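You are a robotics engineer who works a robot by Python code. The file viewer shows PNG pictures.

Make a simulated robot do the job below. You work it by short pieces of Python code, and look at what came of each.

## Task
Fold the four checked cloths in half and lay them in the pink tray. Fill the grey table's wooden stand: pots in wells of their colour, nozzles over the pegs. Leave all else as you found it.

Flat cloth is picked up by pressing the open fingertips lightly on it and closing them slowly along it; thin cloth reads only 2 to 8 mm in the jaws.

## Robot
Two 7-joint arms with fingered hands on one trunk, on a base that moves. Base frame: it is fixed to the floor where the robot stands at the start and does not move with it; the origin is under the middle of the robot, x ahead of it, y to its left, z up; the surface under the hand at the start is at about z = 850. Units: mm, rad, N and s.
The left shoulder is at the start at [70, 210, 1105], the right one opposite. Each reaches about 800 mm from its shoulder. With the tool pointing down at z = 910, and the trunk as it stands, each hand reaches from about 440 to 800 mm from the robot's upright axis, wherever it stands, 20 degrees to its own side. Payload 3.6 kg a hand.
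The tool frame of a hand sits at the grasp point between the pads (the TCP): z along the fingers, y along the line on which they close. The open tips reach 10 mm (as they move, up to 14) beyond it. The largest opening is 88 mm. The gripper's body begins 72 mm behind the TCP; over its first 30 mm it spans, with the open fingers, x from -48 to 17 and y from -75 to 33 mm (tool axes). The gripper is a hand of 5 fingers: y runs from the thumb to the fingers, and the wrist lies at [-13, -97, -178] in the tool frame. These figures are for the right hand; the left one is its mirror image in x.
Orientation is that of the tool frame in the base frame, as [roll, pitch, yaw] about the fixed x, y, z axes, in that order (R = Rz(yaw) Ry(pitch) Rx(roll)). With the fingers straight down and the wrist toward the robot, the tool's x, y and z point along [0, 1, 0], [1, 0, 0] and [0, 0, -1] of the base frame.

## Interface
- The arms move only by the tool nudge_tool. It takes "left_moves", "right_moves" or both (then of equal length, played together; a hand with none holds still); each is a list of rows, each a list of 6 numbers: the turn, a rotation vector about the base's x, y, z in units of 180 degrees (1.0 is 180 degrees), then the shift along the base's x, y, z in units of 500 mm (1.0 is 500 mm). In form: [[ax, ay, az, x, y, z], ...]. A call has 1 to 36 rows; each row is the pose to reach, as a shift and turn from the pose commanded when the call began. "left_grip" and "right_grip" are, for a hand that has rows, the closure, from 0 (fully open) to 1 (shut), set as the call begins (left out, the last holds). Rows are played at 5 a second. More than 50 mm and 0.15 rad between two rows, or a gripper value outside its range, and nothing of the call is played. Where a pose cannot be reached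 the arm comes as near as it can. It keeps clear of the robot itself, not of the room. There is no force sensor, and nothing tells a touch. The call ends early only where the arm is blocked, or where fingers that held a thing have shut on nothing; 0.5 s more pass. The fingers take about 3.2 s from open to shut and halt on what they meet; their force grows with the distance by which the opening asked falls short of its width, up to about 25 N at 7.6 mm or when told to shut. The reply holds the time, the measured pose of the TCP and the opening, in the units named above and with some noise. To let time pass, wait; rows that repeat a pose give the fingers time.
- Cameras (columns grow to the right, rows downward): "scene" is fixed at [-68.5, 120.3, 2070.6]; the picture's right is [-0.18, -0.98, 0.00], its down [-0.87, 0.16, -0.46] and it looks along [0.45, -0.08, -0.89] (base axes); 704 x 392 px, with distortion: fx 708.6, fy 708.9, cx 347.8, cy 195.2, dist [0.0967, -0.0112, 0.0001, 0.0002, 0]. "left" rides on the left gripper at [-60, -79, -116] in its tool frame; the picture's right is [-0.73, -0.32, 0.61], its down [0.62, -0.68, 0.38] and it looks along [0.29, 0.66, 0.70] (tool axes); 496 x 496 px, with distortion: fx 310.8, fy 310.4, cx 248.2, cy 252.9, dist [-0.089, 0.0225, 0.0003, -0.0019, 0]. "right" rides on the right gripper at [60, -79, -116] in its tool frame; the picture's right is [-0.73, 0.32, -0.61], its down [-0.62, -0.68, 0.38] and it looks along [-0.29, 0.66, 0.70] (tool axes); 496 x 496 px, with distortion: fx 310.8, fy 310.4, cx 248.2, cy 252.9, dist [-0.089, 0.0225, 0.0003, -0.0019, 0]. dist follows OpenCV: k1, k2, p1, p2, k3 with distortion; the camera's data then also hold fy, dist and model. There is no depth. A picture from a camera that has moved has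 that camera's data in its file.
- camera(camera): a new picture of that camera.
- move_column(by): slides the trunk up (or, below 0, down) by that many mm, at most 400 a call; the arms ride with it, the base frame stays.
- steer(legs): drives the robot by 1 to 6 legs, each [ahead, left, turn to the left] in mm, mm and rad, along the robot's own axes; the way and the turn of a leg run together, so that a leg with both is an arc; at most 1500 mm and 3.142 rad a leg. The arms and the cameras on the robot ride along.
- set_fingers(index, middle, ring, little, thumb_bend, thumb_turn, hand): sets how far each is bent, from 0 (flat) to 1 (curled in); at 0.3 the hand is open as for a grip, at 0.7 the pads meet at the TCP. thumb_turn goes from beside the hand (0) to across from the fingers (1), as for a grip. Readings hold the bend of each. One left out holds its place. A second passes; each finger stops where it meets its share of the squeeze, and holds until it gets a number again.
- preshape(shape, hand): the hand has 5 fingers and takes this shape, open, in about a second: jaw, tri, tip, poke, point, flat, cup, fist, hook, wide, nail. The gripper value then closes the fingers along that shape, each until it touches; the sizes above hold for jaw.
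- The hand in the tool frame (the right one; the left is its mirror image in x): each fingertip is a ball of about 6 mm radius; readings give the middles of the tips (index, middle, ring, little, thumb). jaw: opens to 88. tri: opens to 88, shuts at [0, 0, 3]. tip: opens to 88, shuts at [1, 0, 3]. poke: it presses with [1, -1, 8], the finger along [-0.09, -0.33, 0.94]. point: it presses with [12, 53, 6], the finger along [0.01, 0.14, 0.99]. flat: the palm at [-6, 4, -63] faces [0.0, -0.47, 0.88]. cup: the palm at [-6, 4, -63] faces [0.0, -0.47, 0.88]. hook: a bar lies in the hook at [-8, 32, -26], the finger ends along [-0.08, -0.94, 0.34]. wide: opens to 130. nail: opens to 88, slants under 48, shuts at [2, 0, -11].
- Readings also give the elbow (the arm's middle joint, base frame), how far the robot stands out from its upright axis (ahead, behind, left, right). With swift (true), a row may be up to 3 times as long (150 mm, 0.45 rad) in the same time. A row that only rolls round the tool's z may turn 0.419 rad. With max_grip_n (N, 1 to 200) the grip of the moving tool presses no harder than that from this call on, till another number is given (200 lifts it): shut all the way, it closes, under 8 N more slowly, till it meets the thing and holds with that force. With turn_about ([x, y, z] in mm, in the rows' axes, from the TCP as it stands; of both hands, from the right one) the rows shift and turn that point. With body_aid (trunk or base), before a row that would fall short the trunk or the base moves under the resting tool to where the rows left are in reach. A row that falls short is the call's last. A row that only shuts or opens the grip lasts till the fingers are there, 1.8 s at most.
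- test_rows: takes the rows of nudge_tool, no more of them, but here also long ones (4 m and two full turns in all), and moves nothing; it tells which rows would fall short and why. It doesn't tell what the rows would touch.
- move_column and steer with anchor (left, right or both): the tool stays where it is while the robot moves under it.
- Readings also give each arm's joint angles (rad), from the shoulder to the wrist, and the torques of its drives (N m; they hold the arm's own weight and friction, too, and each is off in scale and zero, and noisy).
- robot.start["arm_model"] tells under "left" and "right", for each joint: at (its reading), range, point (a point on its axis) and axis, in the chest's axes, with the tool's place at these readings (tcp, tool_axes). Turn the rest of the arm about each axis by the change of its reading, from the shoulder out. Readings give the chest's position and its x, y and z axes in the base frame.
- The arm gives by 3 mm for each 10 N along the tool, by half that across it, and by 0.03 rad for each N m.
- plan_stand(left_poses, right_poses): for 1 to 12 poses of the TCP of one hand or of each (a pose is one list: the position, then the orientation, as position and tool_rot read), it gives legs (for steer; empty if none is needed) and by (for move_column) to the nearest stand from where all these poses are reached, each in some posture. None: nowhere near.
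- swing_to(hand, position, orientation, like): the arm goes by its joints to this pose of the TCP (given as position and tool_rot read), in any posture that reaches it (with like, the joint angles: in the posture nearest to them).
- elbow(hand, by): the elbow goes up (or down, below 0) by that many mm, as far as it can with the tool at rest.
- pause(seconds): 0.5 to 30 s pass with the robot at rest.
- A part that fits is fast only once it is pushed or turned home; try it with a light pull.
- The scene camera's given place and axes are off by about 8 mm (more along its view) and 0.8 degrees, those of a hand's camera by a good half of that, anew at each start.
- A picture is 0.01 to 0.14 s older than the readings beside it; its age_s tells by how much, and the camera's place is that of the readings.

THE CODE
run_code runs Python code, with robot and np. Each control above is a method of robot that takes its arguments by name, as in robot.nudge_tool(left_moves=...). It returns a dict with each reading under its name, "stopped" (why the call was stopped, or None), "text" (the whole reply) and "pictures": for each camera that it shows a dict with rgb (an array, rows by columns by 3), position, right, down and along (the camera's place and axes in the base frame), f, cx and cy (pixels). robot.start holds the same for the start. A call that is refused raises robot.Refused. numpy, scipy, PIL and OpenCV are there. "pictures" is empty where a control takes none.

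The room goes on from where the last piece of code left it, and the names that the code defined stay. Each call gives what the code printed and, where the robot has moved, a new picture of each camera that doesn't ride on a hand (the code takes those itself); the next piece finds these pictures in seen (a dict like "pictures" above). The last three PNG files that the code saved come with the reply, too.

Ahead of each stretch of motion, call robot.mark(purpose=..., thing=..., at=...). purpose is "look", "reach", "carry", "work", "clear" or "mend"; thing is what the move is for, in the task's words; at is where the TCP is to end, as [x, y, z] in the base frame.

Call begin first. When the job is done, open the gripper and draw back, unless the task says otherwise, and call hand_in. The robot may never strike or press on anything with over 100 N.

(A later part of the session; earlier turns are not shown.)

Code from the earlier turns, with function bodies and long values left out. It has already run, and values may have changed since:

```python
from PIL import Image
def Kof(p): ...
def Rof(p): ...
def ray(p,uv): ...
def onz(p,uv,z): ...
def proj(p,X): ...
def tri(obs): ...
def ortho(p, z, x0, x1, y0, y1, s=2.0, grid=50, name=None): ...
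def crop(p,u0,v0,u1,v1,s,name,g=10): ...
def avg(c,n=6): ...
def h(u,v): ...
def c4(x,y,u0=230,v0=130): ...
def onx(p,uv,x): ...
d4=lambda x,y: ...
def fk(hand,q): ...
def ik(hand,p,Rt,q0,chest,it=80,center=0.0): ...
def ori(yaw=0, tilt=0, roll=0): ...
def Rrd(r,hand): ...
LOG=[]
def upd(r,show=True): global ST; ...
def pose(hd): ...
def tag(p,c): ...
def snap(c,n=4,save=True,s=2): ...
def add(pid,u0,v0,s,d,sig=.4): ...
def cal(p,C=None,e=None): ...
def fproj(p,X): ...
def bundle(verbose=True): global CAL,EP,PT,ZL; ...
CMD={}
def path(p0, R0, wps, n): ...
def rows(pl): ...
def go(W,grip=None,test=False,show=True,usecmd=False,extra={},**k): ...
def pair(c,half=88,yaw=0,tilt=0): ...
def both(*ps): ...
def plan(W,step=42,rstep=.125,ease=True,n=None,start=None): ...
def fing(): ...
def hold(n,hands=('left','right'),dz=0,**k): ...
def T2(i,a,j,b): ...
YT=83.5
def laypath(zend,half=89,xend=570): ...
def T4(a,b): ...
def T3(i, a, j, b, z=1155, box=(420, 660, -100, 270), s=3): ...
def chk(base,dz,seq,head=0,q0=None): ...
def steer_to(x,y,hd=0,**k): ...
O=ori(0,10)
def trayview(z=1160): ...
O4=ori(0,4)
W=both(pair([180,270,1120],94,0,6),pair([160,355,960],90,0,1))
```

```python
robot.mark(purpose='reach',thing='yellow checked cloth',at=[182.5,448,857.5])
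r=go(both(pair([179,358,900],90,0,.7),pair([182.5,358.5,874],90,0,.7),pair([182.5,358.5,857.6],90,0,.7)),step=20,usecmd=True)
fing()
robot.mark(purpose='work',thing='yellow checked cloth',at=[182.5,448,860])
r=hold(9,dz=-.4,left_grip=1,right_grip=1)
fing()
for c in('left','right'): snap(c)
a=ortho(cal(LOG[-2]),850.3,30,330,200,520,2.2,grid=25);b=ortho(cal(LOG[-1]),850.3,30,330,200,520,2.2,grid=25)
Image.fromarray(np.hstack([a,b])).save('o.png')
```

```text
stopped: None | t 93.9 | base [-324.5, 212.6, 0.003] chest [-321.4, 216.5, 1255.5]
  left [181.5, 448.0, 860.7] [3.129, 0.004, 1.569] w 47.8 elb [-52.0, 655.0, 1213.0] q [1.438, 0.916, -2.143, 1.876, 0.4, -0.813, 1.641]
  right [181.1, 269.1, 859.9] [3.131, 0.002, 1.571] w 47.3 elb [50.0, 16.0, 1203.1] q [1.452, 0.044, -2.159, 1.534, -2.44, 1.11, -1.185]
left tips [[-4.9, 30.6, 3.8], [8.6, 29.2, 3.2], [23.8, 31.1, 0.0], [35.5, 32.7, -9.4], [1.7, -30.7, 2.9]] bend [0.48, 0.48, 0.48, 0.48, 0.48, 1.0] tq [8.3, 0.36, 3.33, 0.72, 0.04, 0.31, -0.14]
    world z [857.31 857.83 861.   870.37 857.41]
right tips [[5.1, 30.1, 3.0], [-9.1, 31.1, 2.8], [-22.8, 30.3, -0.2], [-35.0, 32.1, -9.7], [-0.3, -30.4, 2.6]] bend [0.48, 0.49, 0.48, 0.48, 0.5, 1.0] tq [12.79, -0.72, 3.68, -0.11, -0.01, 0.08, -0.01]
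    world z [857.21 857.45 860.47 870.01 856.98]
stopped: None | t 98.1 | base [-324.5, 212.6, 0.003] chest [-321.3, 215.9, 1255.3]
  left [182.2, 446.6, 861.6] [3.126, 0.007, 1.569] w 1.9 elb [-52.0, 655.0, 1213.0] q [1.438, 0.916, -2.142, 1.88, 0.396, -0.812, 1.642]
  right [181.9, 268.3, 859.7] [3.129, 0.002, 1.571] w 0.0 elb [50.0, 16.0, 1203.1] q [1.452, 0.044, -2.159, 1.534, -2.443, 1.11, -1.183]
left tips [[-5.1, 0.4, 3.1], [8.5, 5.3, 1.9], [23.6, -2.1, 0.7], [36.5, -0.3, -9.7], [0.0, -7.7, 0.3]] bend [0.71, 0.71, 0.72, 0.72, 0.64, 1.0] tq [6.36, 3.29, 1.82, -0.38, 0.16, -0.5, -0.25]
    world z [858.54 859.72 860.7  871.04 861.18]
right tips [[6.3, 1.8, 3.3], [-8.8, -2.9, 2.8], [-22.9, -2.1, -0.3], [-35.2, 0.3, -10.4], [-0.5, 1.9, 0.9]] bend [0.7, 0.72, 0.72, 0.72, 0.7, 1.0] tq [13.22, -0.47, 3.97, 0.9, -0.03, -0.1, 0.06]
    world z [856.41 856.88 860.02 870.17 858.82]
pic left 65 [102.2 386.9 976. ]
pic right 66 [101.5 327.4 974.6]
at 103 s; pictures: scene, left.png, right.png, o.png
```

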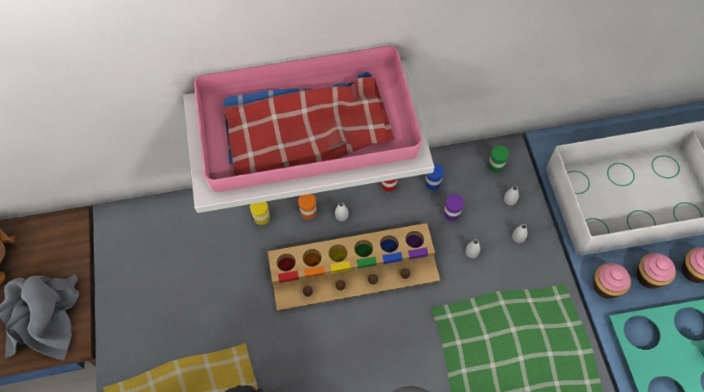

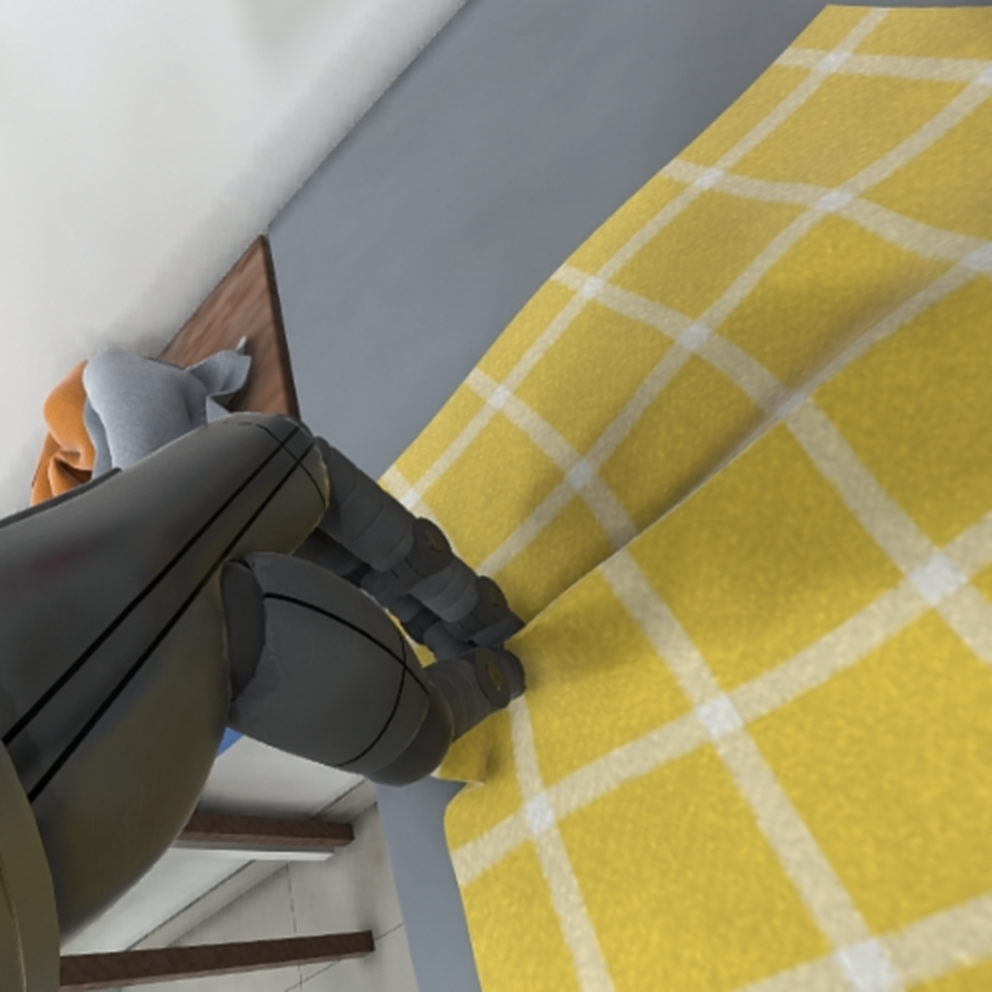

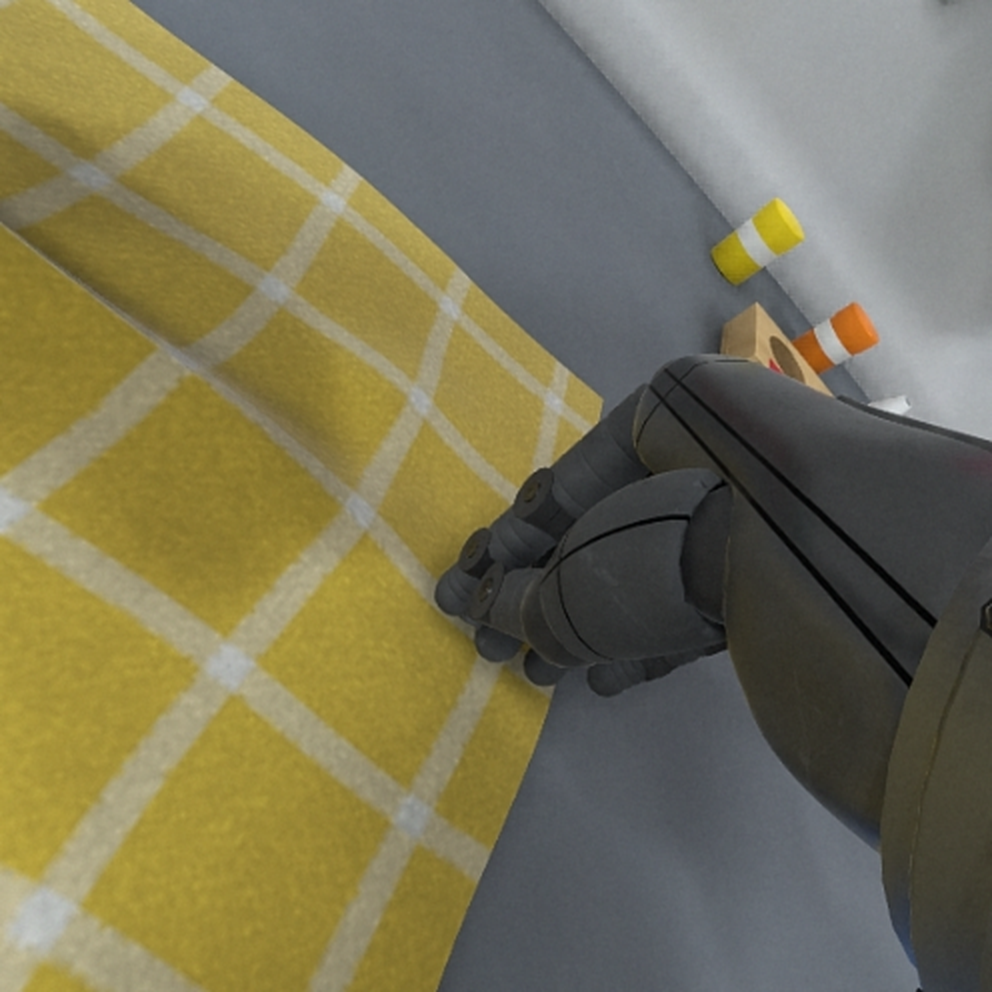

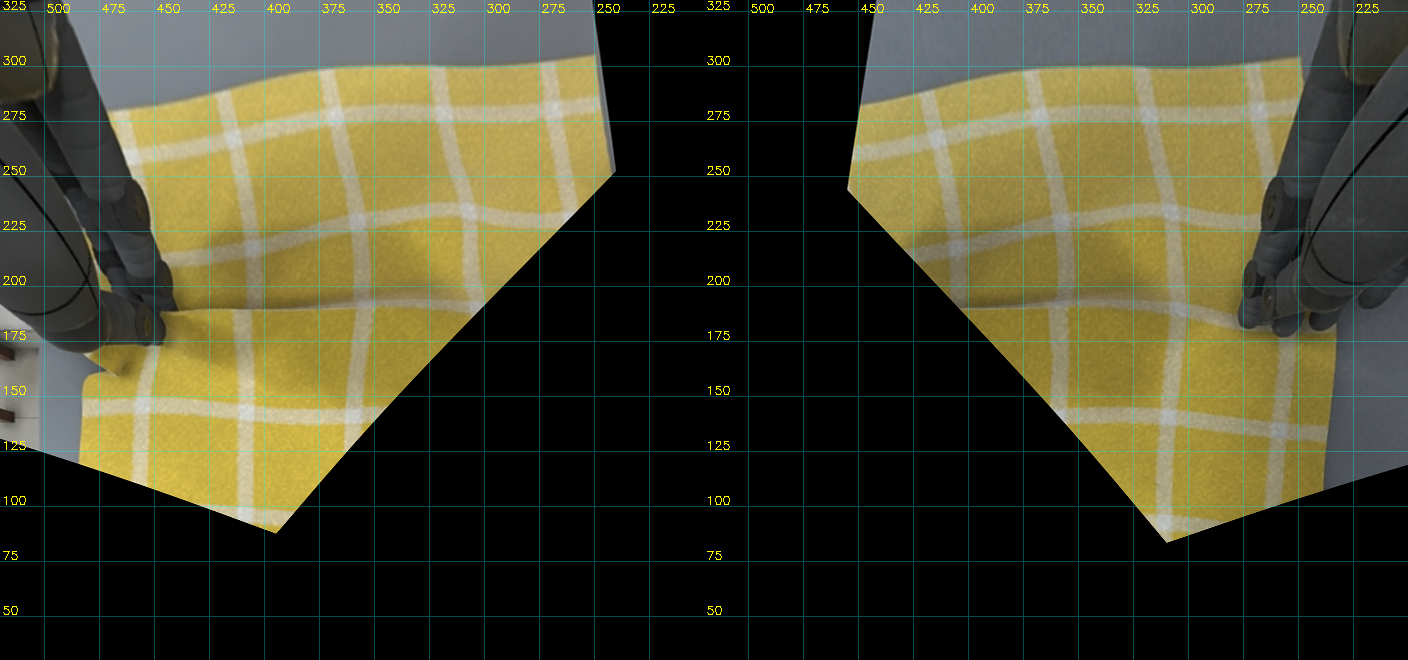

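```python
robot.mark(purpose='mend',thing='yellow checked cloth',at=[181,269,856])
O=ori(0,.9)
r=go({'right':[([181.5,268.5,868],O)]},n=6,grip={'right':.45},usecmd=True,show=False)
r=go({'right':[([181.5,268.5,855.6],O)]},step=7,usecmd=True)
fing()
r=hold(9,hands=('right',),dz=-.3,right_grip=1)
fing()
for c in('left','right'): snap(c)
a=ortho(cal(LOG[-2]),850.3,30,330,200,520,2.2,grid=25);b=ortho(cal(LOG[-1]),850.3,30,330,200,520,2.2,grid=25)
Image.fromarray(np.hstack([a,b])).save('o.png')
```

```text
stopped: None | t 106.8 | base [-324.5, 212.6, 0.003] chest [-322.3, 215.6, 1255.5]
  left [181.7, 446.7, 861.5] [3.126, 0.007, 1.569] w 1.9 elb [-52.0, 655.0, 1212.0] q [1.436, 0.916, -2.142, 1.876, 0.394, -0.81, 1.644]
  right [180.3, 269.4, 860.2] [3.128, 0.002, 1.569] w 49.4 elb [50.0, 18.0, 1202.9] q [1.45, 0.04, -2.157, 1.532, -2.442, 1.114, -1.183]
left tips [[-5.1, 0.4, 3.1], [8.5, 5.1, 2.8], [23.6, -2.1, 0.7], [36.5, -0.3, -9.7], [0.0, -6.2, 0.4]] bend [0.71, 0.71, 0.72, 0.72, 0.64, 1.0] tq [6.47, 1.7, 1.63, 0.31, 0.33, -0.48, -0.35]
    world z [858.44 858.72 860.6  870.94 861.  ]
right tips [[5.2, 30.5, 4.5], [-10.0, 29.8, 3.2], [-23.3, 31.3, -0.5], [-35.4, 33.1, -10.3], [-0.9, -30.7, 3.2]] bend [0.48, 0.48, 0.48, 0.48, 0.47, 1.0] tq [9.94, -0.63, 1.97, 0.09, 0.29, -0.12, -0.08]
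    world z [856.1  857.43 861.17 871.02 856.58]
stopped: None | t 110.7 | base [-324.5, 212.6, 0.003] chest [-321.9, 216.1, 1255.4]
  left [181.4, 447.1, 861.2] [3.126, 0.007, 1.567] w 1.9 elb [-53.0, 655.0, 1212.0] q [1.436, 0.918, -2.142, 1.878, 0.394, -0.81, 1.642]
  right [182.1, 269.9, 860.1] [3.117, 0.004, 1.572] w 0.0 elb [50.0, 18.0, 1202.0] q [1.45, 0.038, -2.161, 1.532, -2.454, 1.117, -1.176]
left tips [[-5.1, 0.4, 3.1], [8.5, 5.1, 2.8], [23.6, -2.1, 0.7], [36.5, -0.3, -9.7], [0.0, -6.2, 0.4]] bend [0.71, 0.71, 0.72, 0.72, 0.65, 1.0] tq [7.25, 1.68, 2.14, -0.4, 0.14, -0.48, -0.25]
    world z [858.14 858.42 860.3  870.64 860.7 ]
right tips [[6.0, 3.8, 2.4], [-8.6, -1.8, 3.1], [-23.1, -0.4, -0.4], [-35.5, -0.2, -9.5], [2.0, -6.0, -0.1]] bend [0.7, 0.72, 0.72, 0.72, 0.66, 1.0] tq [8.98, 0.13, 1.23, 1.33, 0.88, -0.09, -0.05]
    world z [857.77 856.99 860.58 869.73 860.04]
pic left 67 [101.4 387.5 975.8]
pic right 68 [100.4 329.5 974.1]
at 111 s; pictures: scene, left.png, right.png, o.png
```

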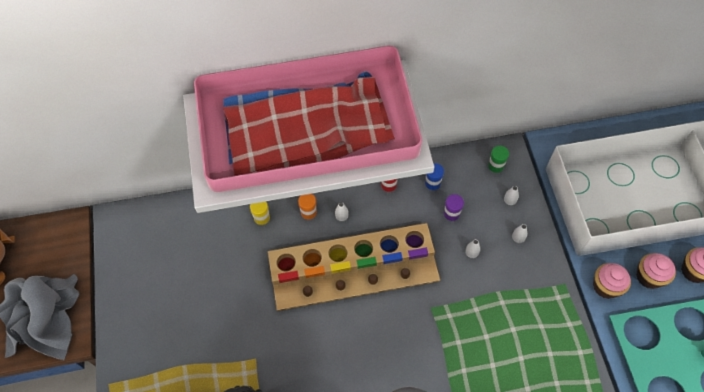

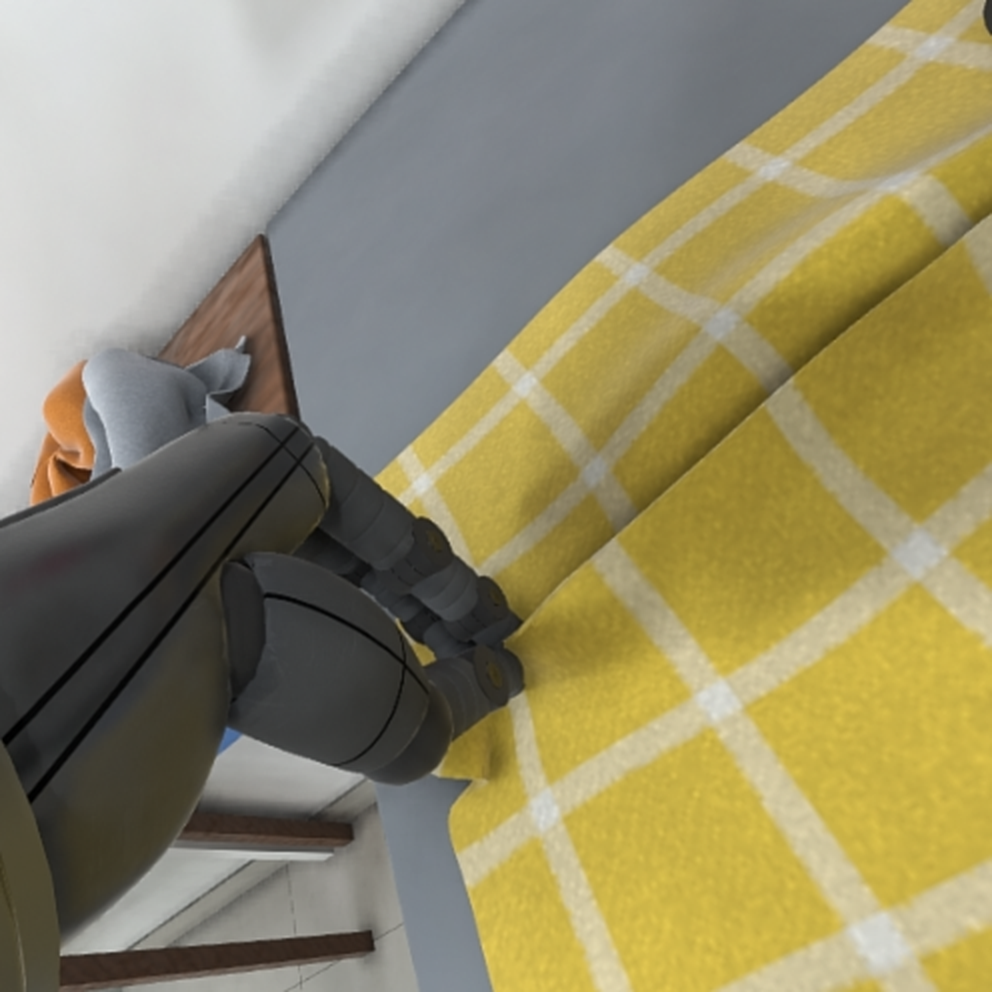

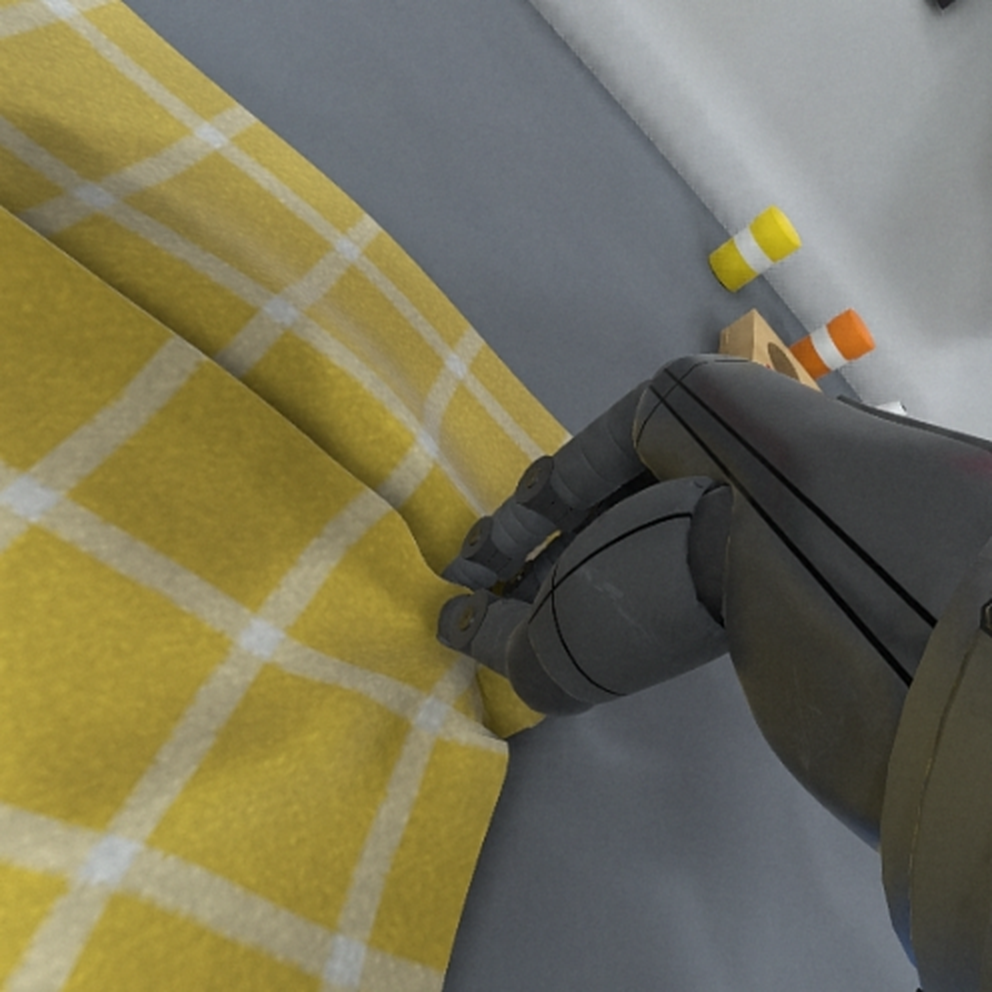

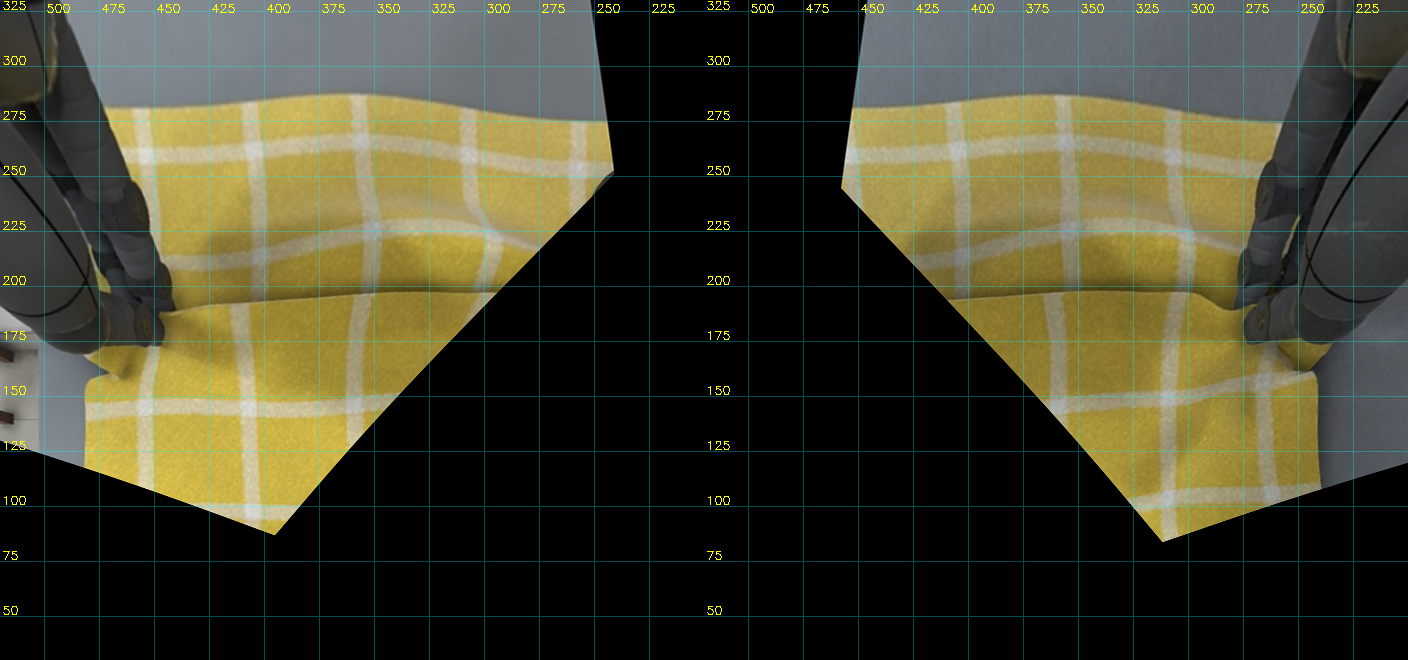

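```python
robot.mark(purpose='work',thing='yellow checked cloth',at=[185,448,1000])
r=go(both(pair([183,358.5,910],90,0,1)),step=14,usecmd=True)
for c in('left','right'): snap(c,s=1)
```

```text
stopped: None | t 112.5 | base [-324.5, 212.6, 0.003] chest [-319.9, 217.0, 1254.9]
  left [182.4, 448.6, 911.2] [3.128, 0.003, 1.569] w 1.9 elb [-64.0, 668.0, 1239.0] q [1.567, 0.981, -2.138, 1.991, 0.529, -0.871, 1.539]
  right [182.2, 269.7, 910.3] [3.124, 0.003, 1.571] w 0.0 elb [54.0, 6.0, 1237.0] q [1.56, 0.08, -2.105, 1.649, -2.365, 1.173, -1.211]
pic left 69 [ 102.6  388.5 1025.4]
pic right 70 [ 101.3  329.5 1024.7]
at 112 s; pictures: scene, left.png, right.png
```

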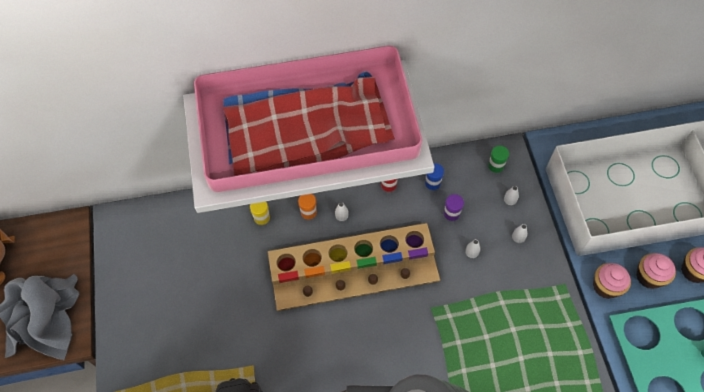

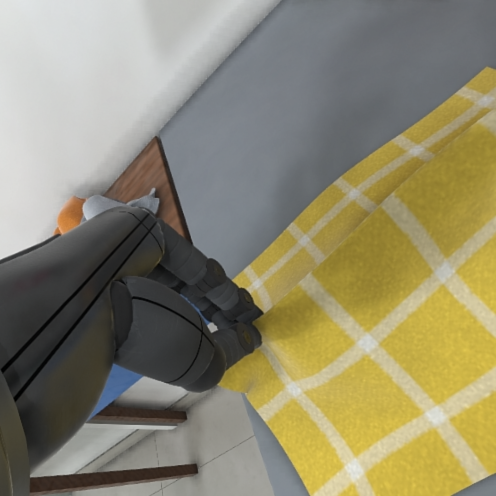

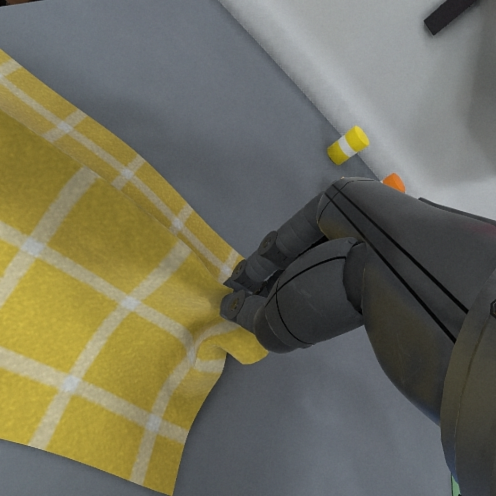

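```python
robot.mark(purpose='carry',thing='yellow checked cloth',at=[582,173,1180])
W=both(pair([183,352,1000],90,0,2),pair([180,290,1120],90,0,7),pair([176,200,1240],90,0,11))
go(W,test=True,step=32)
r=go(W,step=32)
if not r['stopped']:
    r=steer_to(-135,97)
    for c in('left','right'): snap(c)
```

```text
14 rows: every row is in reach
left fingertips at the last pose, as now bent (base frame): [[176.0, 285.0, 1236.0], [181.0, 299.0, 1237.0], [174.0, 313.0, 1238.0], [173.0, 326.0, 1249.0], [170.0, 290.0, 1238.0]]
right fingertips at the last pose, as now bent (base frame): [[181.0, 114.0, 1237.0], [174.0, 100.0, 1237.0], [175.0, 86.0, 1240.0], [174.0, 73.0, 1250.0], [173.0, 112.0, 1240.0]]
stopped: None | t 116.5 | base [-324.5, 212.6, 0.003] chest [-320.5, 215.3, 1254.3]
  left [175.7, 290.0, 1239.1] [2.944, -0.003, 1.571] w 1.7 elb [-63.0, 570.0, 1449.0] q [2.409, 0.572, -2.009, 2.089, 1.335, -1.194, 1.56]
  right [175.5, 108.8, 1240.3] [2.953, -0.002, 1.575] w 0.0 elb [-71.0, -172.0, 1427.0] q [2.375, 0.703, -1.974, 2.128, -1.827, 1.225, -1.669]
stopped: None | t 119.4 | base [-134.7, 94.8, -0.002] chest [-131.9, 98.6, 1254.3]
  left [364.6, 172.0, 1239.6] [2.944, -0.003, 1.568] w 1.7 elb [127.0, 452.0, 1449.0] q [2.409, 0.572, -2.009, 2.089, 1.335, -1.194, 1.56]
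  right [363.9, -8.9, 1240.7] [2.951, -0.002, 1.571] w 0.0 elb [118.0, -290.0, 1428.0] q [2.374, 0.702, -1.972, 2.126, -1.827, 1.225, -1.667]
pic left 71 [ 266.05  110.82 1336.67]
pic right 72 [ 265.4   49.7 1339.5]
at 122 s; pictures: scene, left.png, right.png
```

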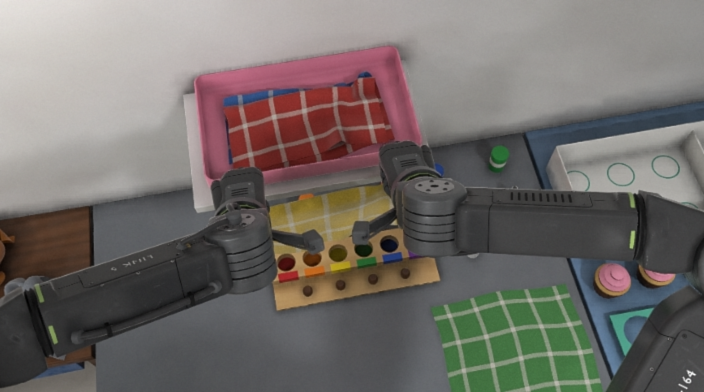

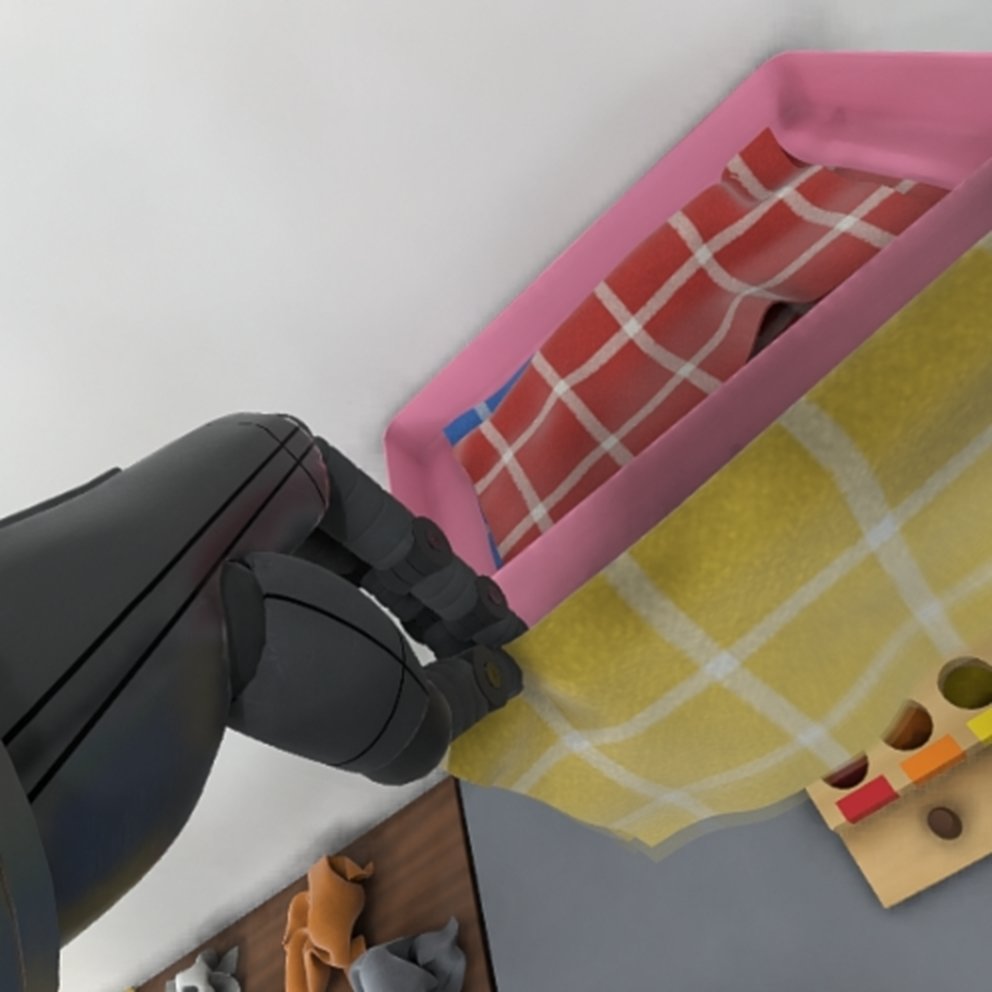

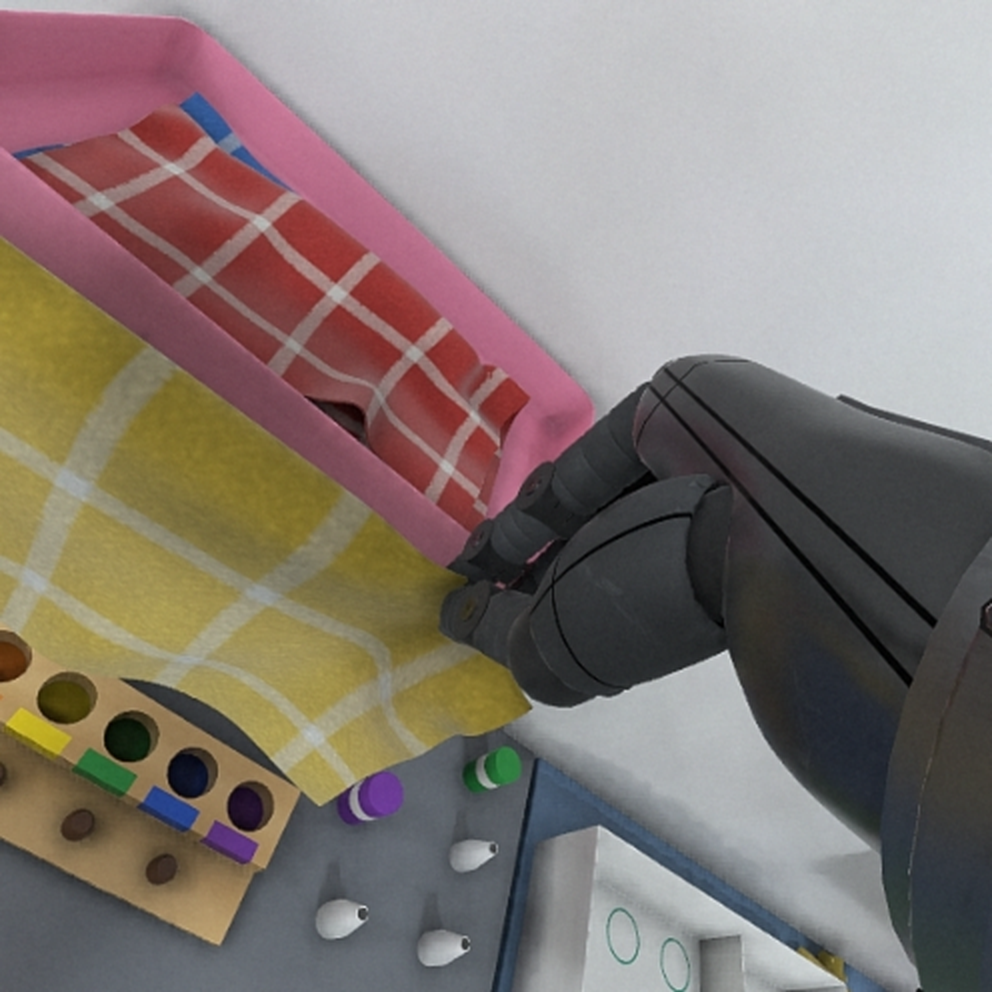

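```python
W=both(pair([390,YT,1272],90,0,13),pair([428,YT,1280],90,0,14),pair([487,YT,1262],90,0,14),pair([545,YT,1215],90,0,11))
r=go(W,step=26,show=False);print(r['stopped'])
r=go(both(pair([568,YT,1197],90.5,0,10),pair([583,YT,1181],91,0,10)),step=13,usecmd=True)
for c in('left','right'): snap(c)
snap('scene',save=False)
ortho(cal(LOG[-1]),1162,420,660,-100,270,3,name='o.png',grid=25)
```

```text
None
stopped: None | t 126.0 | base [-134.7, 94.8, -0.002] chest [-129.5, 98.3, 1254.4]
  left [584.3, 173.8, 1180.9] [2.967, 0.002, 1.57] w 1.7 elb [220.0, 363.0, 1361.0] q [1.97, 0.265, -2.021, 1.117, 1.391, -0.904, 1.012]
  right [584.0, -7.7, 1181.1] [2.969, -0.005, 1.572] w 0.0 elb [215.0, -191.0, 1356.0] q [1.958, 0.346, -1.984, 1.157, -1.777, 0.906, -2.169]
pic left 73 [ 487.2  113.4 1280.8]
pic right 74 [ 486.2   51.1 1282.2]
pic scene 75 [ -68.5  120.3 2070.6]
at 126 s; pictures: scene, left.png, right.png, o.png
```

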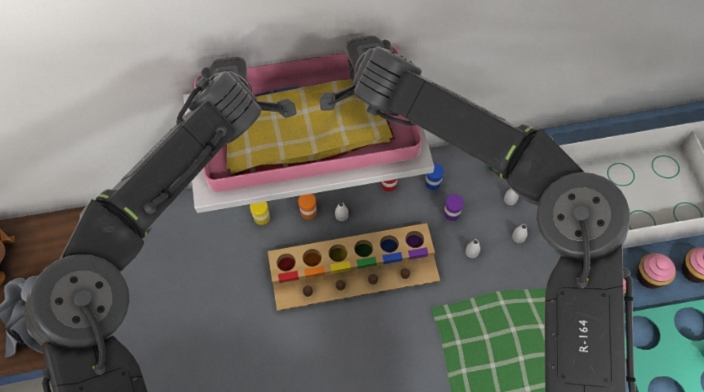

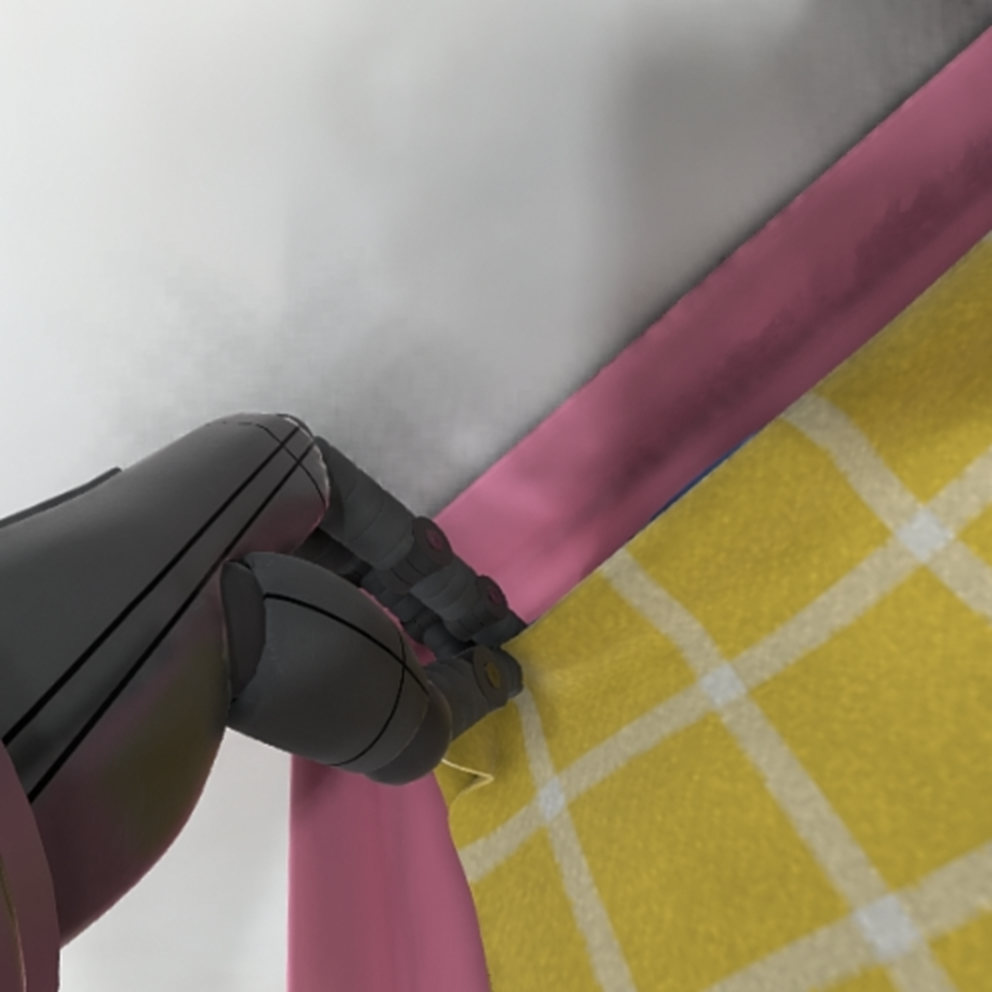

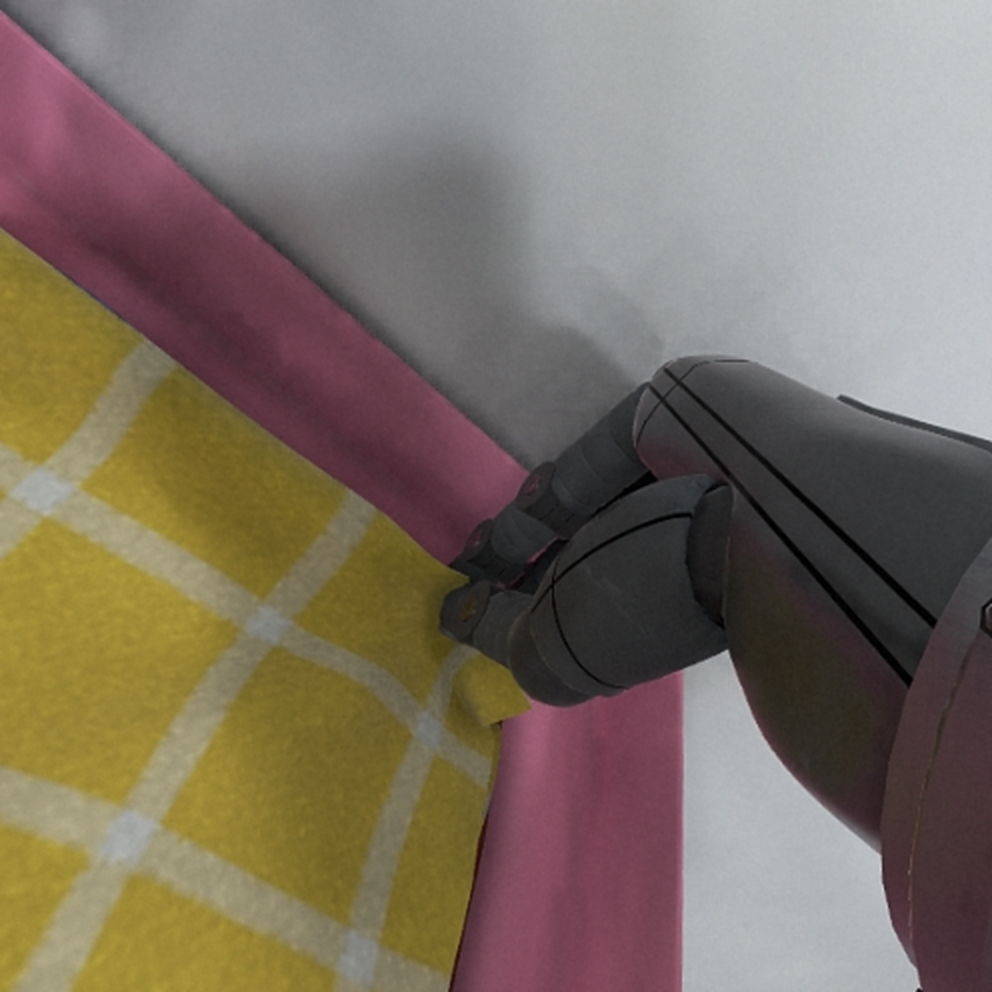

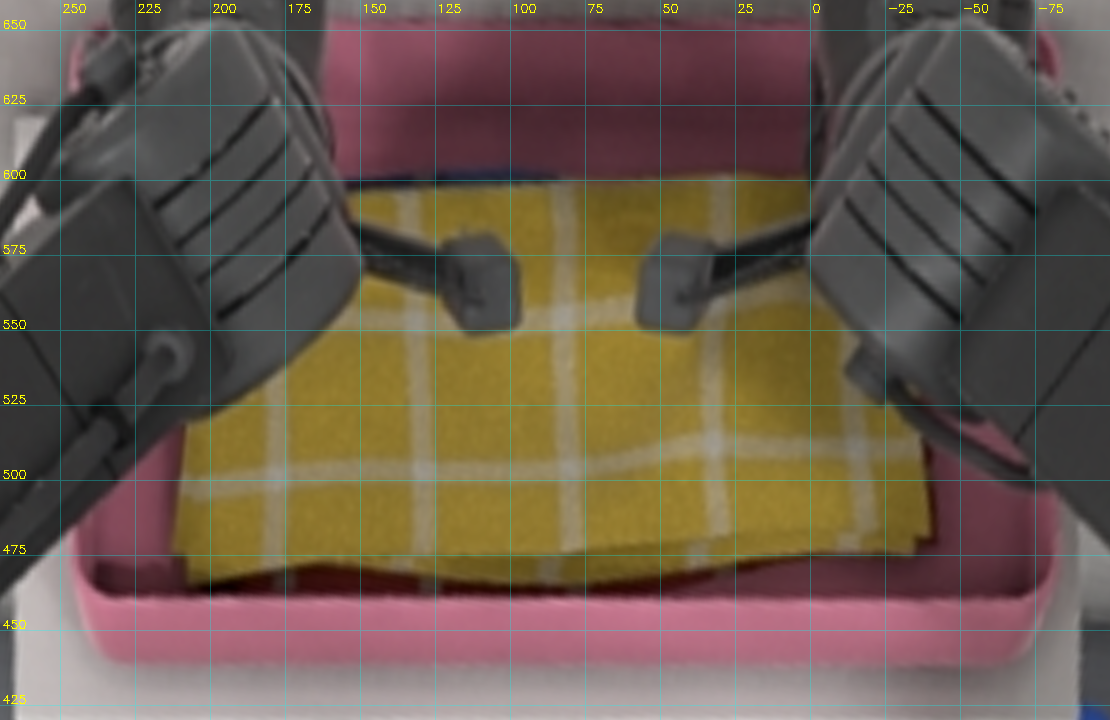

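```python
robot.mark(purpose='clear',thing='yellow checked cloth',at=[400,178,1250])
r=go(both(pair([589,YT,1186],91,0,11)),n=5,ease=False,grip={'left':.75,'right':.75},usecmd=True,show=False);print(r['stopped'])
r=go(both(pair([586,YT,1215],92,0,11),pair([530,YT,1250],94,0,11),pair([430,YT,1255],96,0,11)),step=30,usecmd=True)
trayview(1165)
```

```text
None
stopped: None | t 129.6 | base [-134.6, 94.8, -0.002] chest [-130.7, 98.3, 1254.4]
  left [430.7, 179.6, 1254.5] [2.95, 0.003, 1.572] w 22.3 elb [147.0, 442.0, 1435.0] q [2.325, 0.536, -2.002, 1.829, 1.361, -1.133, 1.36]
  right [430.6, -12.6, 1255.1] [2.95, -0.003, 1.571] w 22.1 elb [140.0, -272.0, 1420.0] q [2.293, 0.634, -1.962, 1.859, -1.808, 1.159, -1.847]
pic left 76 [ 332.   119.1 1353. ]
pic right 77 [ 330.9   46.3 1354.3]
at 130 s; pictures: scene, c.png, d.png, o.png
```

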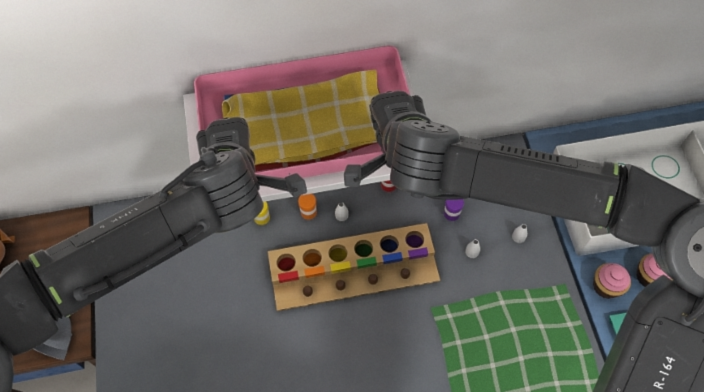

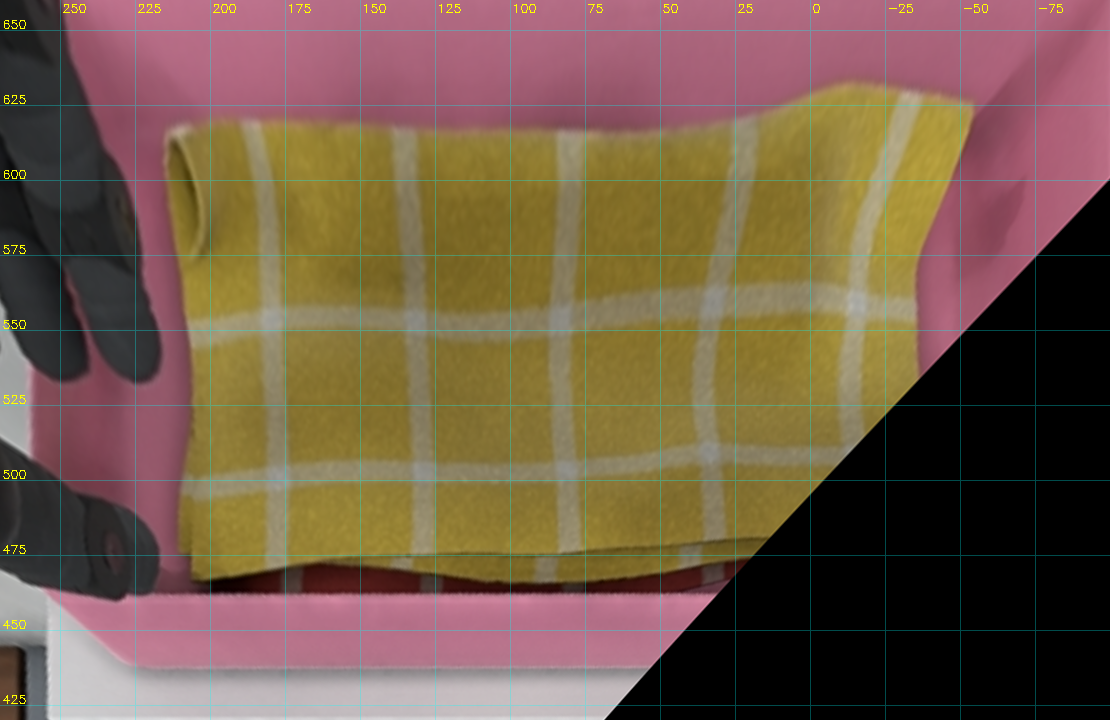

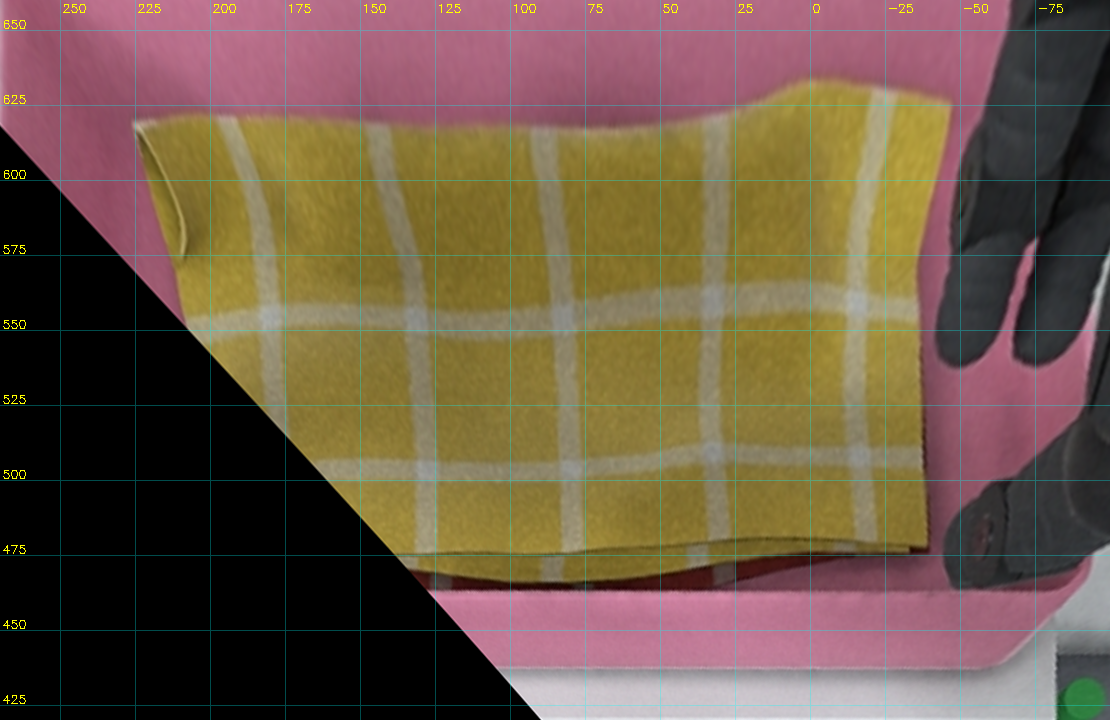

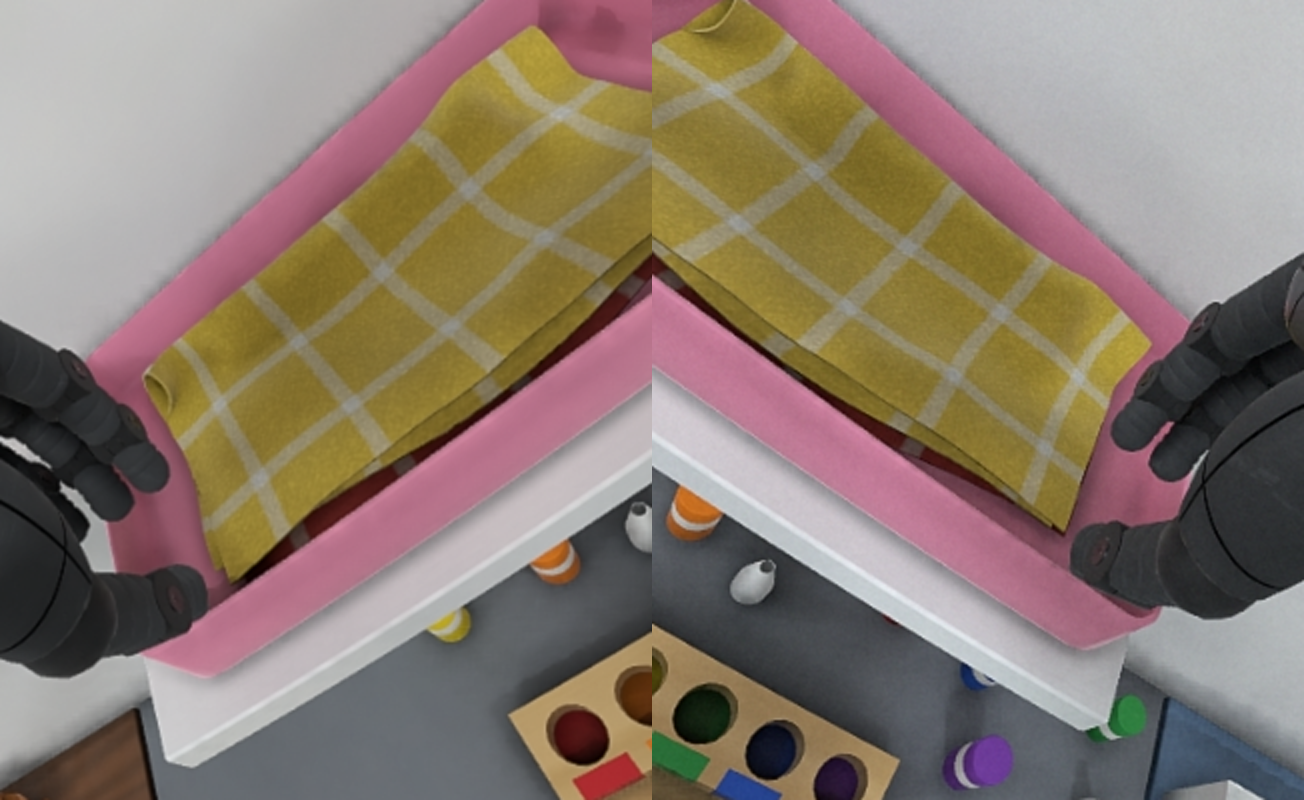

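```python
robot.mark(purpose='reach',thing='green checked cloth',at=[183,-122,860])
r=steer_to(-322,-72)
W=both(pair([195,-135,1120],93,0,6),pair([160,-210,960],90,0,1))
r=go(W,grip={'left':.45,'right':.45})
for c in('left','right'): snap(c,save=False)
ortho(cal(LOG[-2]),850.3,30,330,-370,-50,3,grid=25,name='c.png');ortho(cal(LOG[-1]),850.3,30,330,-370,-50,3,grid=25,name='d.png')
```

```text
stopped: None | t 132.2 | base [-325.1, -67.1, -0.001] chest [-319.4, -68.0, 1254.4]
  left [242.1, 13.0, 1254.0] [2.951, 0.002, 1.571] w 22.3 elb [-43.0, 275.0, 1436.0] q [2.325, 0.534, -2.002, 1.827, 1.363, -1.136, 1.356]
  right [242.5, -178.8, 1254.1] [2.953, -0.002, 1.573] w 22.1 elb [-49.0, -439.0, 1420.0] q [2.292, 0.632, -1.962, 1.857, -1.806, 1.157, -1.85]
stopped: None | t 135.6 | base [-325.1, -67.1, -0.001] chest [-320.3, -69.8, 1253.9]
  left [159.3, -120.1, 960.5] [3.124, 0.002, 1.572] w 46.8 elb [50.0, 135.0, 1303.0] q [1.784, 0.058, -2.168, 1.819, 0.923, -1.155, 2.049]
  right [159.1, -300.1, 960.3] [3.122, 0.002, 1.566] w 46.8 elb [-84.0, -536.0, 1262.0] q [1.71, 1.066, -2.154, 2.164, -2.527, 0.977, -1.641]
pic left 78 [  79.4 -180.9 1074.6]
pic right 79 [  78.3 -240.1 1074.6]
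at 136 s; pictures: scene, c.png, d.png
```

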